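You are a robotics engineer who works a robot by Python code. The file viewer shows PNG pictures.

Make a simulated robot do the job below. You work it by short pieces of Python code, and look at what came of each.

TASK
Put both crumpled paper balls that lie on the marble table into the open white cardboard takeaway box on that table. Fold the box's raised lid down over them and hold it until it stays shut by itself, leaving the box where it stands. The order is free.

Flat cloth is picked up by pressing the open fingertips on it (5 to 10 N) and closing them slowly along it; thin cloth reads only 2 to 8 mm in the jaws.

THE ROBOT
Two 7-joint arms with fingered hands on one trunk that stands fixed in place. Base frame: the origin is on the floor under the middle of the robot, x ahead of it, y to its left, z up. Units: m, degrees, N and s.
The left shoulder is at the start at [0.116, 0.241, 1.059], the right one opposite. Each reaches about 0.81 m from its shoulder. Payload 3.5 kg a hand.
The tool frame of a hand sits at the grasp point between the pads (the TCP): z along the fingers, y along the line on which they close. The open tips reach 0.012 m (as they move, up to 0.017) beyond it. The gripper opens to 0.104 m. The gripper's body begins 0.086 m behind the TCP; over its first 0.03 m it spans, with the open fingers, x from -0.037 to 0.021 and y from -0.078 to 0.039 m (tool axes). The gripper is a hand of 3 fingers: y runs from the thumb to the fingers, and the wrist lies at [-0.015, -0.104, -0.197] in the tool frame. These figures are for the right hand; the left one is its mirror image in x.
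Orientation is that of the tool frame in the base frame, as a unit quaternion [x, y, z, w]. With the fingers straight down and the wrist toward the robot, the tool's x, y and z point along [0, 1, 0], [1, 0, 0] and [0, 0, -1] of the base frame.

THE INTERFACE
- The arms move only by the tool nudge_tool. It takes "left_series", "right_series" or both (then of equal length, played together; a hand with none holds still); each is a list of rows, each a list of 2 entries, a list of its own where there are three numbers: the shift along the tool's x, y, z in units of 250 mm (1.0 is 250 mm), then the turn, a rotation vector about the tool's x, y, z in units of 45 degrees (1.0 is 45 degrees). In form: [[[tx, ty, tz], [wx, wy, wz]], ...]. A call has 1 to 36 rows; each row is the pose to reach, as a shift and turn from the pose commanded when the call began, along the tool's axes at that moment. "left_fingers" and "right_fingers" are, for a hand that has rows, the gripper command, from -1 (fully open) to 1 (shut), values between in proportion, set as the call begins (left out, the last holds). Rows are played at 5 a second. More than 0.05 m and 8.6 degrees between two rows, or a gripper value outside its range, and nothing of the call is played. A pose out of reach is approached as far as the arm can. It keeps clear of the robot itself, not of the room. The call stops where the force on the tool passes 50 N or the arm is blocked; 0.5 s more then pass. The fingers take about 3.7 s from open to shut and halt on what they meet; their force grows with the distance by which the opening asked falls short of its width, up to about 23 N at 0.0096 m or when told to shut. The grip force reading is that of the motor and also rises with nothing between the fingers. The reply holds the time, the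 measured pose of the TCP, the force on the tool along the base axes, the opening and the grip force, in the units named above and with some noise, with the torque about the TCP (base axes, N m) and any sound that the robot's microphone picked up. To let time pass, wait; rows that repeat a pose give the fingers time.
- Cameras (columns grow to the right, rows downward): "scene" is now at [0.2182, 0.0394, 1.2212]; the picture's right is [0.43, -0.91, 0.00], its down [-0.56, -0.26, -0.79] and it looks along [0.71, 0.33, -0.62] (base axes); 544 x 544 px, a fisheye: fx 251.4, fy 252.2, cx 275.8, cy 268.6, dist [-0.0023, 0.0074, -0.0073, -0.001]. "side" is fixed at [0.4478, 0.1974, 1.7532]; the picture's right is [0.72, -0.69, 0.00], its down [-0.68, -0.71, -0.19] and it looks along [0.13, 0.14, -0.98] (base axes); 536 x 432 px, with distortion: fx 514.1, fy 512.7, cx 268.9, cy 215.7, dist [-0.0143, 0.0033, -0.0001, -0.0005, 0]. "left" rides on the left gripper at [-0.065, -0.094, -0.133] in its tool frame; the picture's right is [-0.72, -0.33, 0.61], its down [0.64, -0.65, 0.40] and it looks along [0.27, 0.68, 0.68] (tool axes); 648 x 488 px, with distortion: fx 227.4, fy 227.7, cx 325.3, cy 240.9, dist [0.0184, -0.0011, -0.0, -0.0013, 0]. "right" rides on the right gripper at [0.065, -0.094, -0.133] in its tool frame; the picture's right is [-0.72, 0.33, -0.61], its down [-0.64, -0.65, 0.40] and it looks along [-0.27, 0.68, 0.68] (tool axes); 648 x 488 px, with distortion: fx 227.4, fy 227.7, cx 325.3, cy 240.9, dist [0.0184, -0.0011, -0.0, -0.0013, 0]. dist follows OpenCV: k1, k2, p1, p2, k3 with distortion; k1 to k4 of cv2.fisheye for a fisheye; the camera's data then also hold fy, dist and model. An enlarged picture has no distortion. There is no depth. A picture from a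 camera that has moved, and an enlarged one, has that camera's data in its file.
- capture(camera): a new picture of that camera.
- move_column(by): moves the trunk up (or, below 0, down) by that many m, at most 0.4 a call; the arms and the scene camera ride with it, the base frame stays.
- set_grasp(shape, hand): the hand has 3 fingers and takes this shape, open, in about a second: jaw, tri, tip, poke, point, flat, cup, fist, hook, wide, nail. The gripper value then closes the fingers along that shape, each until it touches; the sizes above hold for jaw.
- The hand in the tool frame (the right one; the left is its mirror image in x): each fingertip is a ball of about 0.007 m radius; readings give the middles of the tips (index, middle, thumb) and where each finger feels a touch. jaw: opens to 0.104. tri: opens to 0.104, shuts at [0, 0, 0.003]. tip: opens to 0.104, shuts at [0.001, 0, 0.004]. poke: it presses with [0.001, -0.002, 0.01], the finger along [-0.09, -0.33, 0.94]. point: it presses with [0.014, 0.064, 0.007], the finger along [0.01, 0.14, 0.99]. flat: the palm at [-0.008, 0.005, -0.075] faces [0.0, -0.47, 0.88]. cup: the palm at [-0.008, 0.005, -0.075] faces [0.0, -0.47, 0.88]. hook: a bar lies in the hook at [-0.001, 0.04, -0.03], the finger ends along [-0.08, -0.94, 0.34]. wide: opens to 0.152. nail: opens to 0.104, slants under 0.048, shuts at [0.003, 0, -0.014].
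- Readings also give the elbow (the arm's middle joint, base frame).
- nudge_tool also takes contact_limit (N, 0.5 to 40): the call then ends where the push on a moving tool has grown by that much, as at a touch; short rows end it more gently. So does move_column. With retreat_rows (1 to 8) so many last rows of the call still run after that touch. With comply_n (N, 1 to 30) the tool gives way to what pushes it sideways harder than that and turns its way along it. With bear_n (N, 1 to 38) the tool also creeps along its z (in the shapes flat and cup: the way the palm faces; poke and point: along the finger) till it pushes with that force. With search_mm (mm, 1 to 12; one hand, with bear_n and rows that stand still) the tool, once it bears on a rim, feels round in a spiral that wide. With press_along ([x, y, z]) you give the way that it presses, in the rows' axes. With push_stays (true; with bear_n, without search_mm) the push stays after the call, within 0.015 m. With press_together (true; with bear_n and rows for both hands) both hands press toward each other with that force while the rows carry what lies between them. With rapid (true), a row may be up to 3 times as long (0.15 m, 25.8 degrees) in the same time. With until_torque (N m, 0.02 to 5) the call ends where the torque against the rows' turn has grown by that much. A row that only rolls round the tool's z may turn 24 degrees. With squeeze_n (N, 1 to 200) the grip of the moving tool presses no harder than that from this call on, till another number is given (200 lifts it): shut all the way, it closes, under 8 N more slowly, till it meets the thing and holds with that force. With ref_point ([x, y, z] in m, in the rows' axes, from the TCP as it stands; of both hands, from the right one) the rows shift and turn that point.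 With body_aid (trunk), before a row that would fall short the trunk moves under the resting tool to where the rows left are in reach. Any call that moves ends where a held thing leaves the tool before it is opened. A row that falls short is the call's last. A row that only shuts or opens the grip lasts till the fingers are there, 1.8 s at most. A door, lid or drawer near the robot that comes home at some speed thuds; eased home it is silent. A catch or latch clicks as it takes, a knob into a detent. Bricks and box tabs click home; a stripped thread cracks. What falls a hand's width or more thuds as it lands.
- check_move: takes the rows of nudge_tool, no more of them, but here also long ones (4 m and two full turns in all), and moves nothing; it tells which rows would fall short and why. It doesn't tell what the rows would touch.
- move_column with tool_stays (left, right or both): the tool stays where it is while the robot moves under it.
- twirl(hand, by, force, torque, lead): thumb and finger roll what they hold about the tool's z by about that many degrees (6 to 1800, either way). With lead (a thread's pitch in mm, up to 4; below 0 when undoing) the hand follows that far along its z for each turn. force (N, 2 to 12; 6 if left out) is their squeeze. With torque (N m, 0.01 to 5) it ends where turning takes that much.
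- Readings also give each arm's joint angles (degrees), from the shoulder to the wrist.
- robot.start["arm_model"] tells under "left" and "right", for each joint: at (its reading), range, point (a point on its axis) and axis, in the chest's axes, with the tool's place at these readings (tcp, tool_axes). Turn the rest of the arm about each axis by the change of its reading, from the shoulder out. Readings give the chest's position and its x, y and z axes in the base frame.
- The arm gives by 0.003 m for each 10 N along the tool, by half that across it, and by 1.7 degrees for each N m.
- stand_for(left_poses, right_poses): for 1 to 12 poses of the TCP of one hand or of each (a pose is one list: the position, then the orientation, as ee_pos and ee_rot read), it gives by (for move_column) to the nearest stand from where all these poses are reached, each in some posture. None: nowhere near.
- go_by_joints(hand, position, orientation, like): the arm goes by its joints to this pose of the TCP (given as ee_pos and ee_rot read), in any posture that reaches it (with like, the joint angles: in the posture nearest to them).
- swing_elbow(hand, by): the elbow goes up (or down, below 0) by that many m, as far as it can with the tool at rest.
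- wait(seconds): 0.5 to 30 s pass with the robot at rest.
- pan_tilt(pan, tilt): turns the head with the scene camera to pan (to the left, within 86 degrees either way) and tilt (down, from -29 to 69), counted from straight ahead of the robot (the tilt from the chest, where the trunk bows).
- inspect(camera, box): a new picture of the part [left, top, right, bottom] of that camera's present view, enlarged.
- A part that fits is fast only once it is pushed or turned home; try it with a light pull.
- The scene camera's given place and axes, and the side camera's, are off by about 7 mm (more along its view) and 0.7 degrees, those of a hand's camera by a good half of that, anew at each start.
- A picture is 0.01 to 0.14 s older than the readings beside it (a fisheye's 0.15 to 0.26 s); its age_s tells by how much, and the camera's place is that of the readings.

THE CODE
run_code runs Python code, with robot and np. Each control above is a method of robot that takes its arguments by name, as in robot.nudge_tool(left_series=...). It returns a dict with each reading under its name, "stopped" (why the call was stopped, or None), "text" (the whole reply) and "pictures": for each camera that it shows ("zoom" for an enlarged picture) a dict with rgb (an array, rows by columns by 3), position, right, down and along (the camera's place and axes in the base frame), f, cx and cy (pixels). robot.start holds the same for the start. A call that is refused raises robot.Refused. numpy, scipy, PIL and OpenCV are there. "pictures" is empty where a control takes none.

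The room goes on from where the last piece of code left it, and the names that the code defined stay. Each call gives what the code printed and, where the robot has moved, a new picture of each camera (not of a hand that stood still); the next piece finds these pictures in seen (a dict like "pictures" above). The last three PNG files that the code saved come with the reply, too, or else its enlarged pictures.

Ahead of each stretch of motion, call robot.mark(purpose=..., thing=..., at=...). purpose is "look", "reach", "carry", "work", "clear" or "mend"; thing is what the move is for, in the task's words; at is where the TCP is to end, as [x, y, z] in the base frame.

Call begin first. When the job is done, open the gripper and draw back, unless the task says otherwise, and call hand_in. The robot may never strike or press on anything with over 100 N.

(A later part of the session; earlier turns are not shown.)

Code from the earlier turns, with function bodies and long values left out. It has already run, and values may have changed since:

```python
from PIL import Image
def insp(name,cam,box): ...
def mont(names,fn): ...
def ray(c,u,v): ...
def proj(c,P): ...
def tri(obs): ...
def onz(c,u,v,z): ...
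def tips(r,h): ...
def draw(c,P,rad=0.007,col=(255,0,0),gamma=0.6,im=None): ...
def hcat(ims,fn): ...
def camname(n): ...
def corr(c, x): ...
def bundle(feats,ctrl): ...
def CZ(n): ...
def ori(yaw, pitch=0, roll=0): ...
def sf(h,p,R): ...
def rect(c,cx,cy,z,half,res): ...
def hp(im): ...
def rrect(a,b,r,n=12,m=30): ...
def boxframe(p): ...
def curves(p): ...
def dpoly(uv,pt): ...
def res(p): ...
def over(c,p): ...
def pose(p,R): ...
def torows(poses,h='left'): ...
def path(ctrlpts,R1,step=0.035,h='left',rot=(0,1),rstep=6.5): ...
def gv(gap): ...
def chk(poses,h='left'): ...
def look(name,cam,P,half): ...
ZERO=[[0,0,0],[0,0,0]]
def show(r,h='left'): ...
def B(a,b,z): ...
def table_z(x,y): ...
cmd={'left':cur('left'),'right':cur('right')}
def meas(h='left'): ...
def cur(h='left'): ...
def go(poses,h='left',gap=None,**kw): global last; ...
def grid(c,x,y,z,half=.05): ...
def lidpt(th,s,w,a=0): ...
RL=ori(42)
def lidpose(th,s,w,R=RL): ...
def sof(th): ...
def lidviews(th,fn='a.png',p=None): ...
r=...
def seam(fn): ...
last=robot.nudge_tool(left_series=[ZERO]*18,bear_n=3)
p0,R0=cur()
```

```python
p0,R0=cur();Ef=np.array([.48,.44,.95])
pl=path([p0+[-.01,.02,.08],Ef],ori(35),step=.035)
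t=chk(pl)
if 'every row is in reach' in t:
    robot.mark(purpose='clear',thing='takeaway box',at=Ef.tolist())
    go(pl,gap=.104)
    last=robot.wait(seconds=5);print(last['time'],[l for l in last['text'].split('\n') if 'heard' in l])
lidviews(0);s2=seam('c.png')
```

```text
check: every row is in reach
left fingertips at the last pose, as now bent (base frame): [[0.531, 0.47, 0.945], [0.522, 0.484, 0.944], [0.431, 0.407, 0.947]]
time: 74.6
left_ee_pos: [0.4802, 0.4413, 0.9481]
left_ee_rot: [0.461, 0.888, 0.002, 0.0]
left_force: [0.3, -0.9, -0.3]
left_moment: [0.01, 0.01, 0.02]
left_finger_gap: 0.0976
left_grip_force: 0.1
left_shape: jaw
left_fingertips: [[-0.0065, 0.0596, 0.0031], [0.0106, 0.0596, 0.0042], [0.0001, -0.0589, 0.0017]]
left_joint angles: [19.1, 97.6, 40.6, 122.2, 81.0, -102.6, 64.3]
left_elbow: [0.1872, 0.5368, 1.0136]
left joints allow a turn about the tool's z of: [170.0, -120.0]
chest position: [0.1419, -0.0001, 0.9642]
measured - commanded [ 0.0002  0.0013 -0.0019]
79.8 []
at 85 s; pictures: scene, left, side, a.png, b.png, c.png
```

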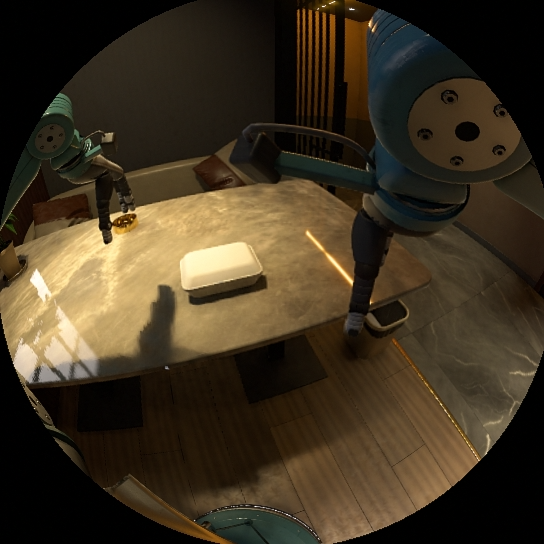

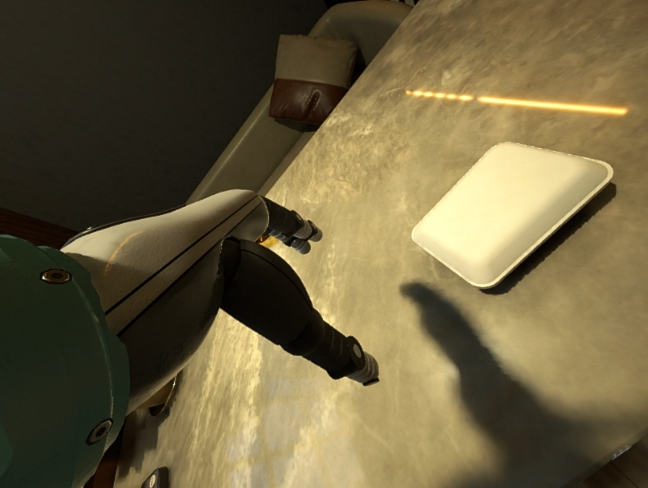

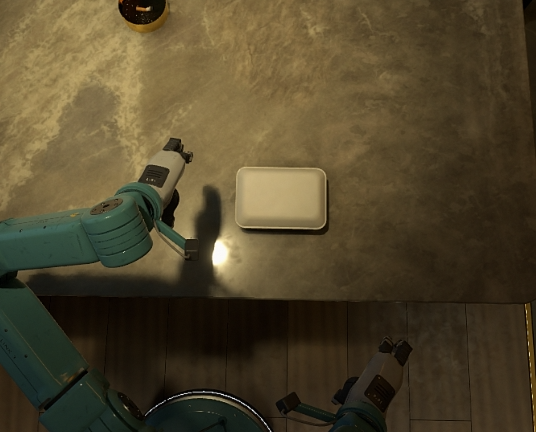

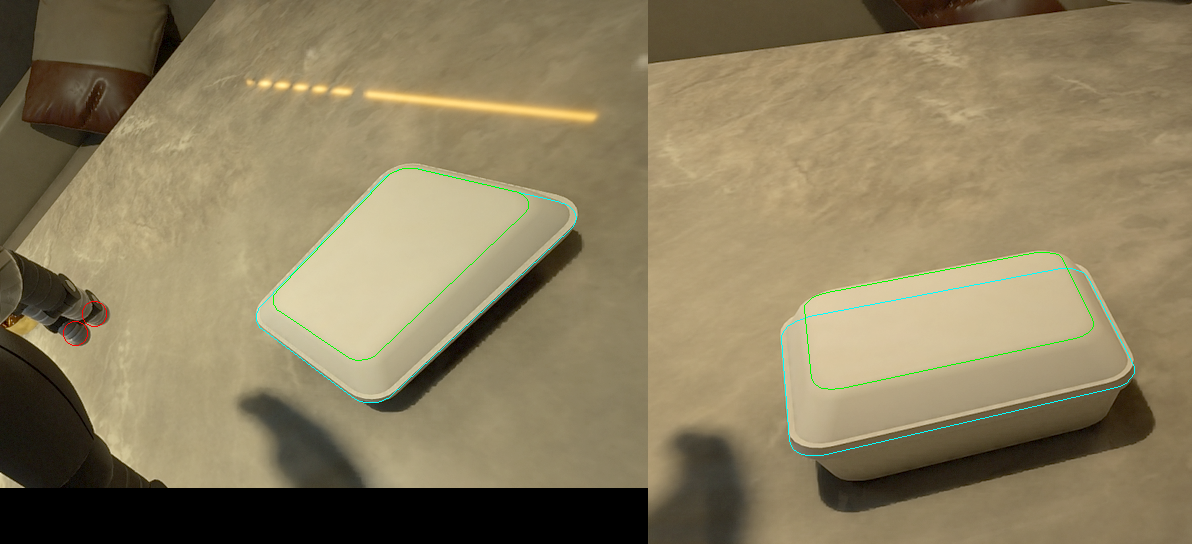

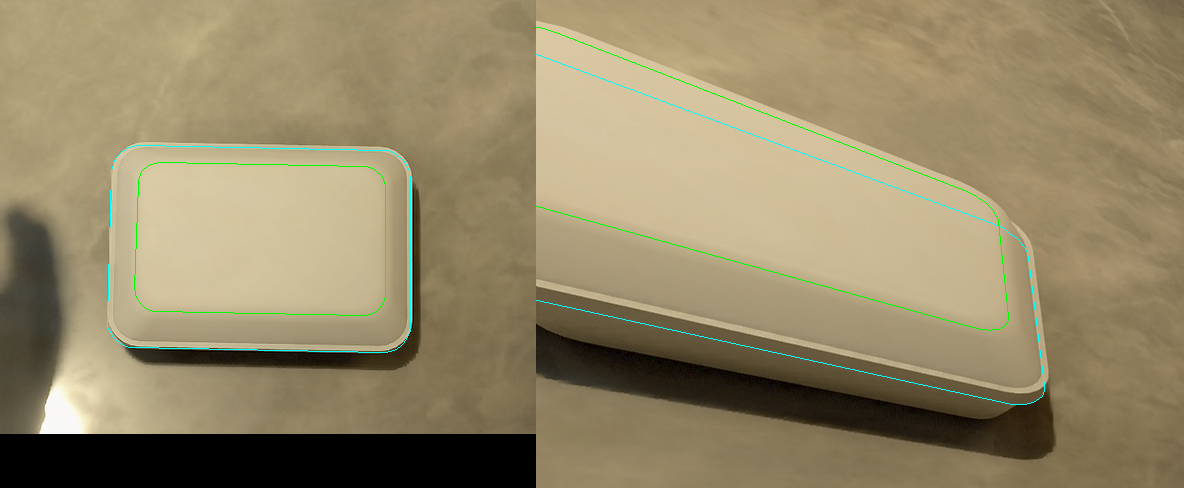

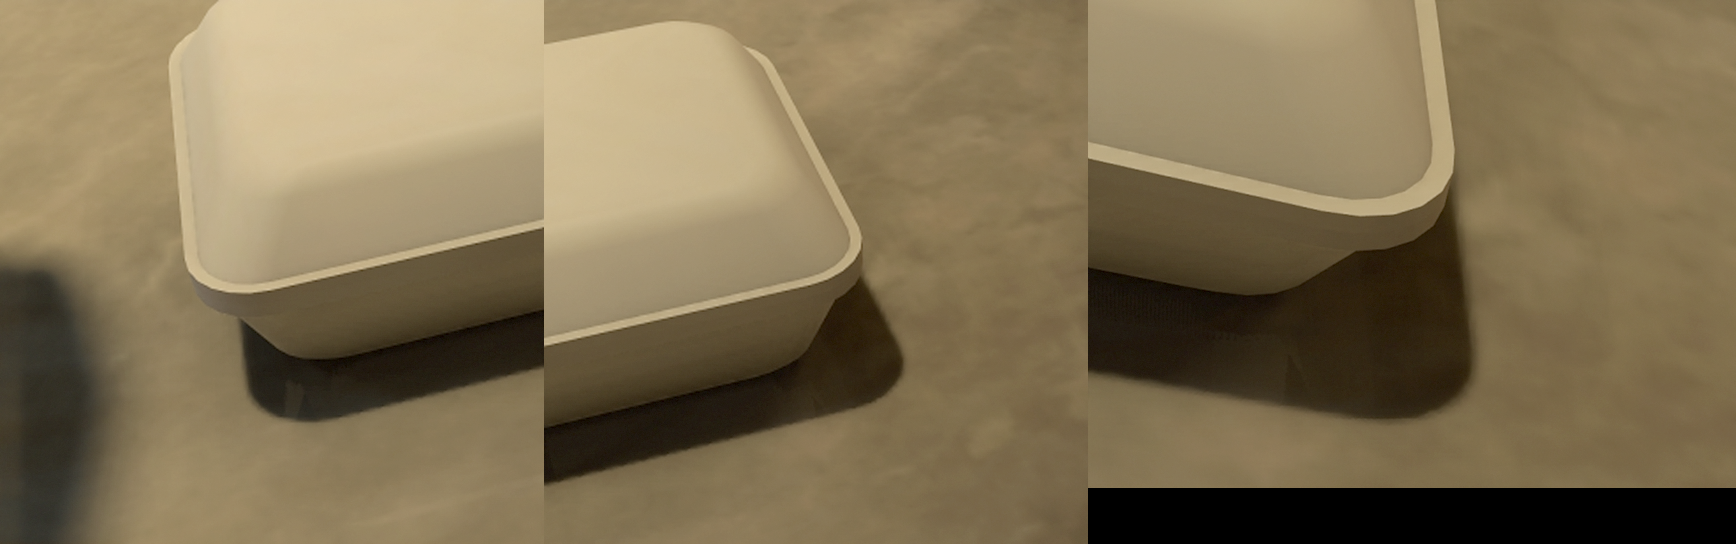

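Request:
hand_in()

```text
Handed in.
```

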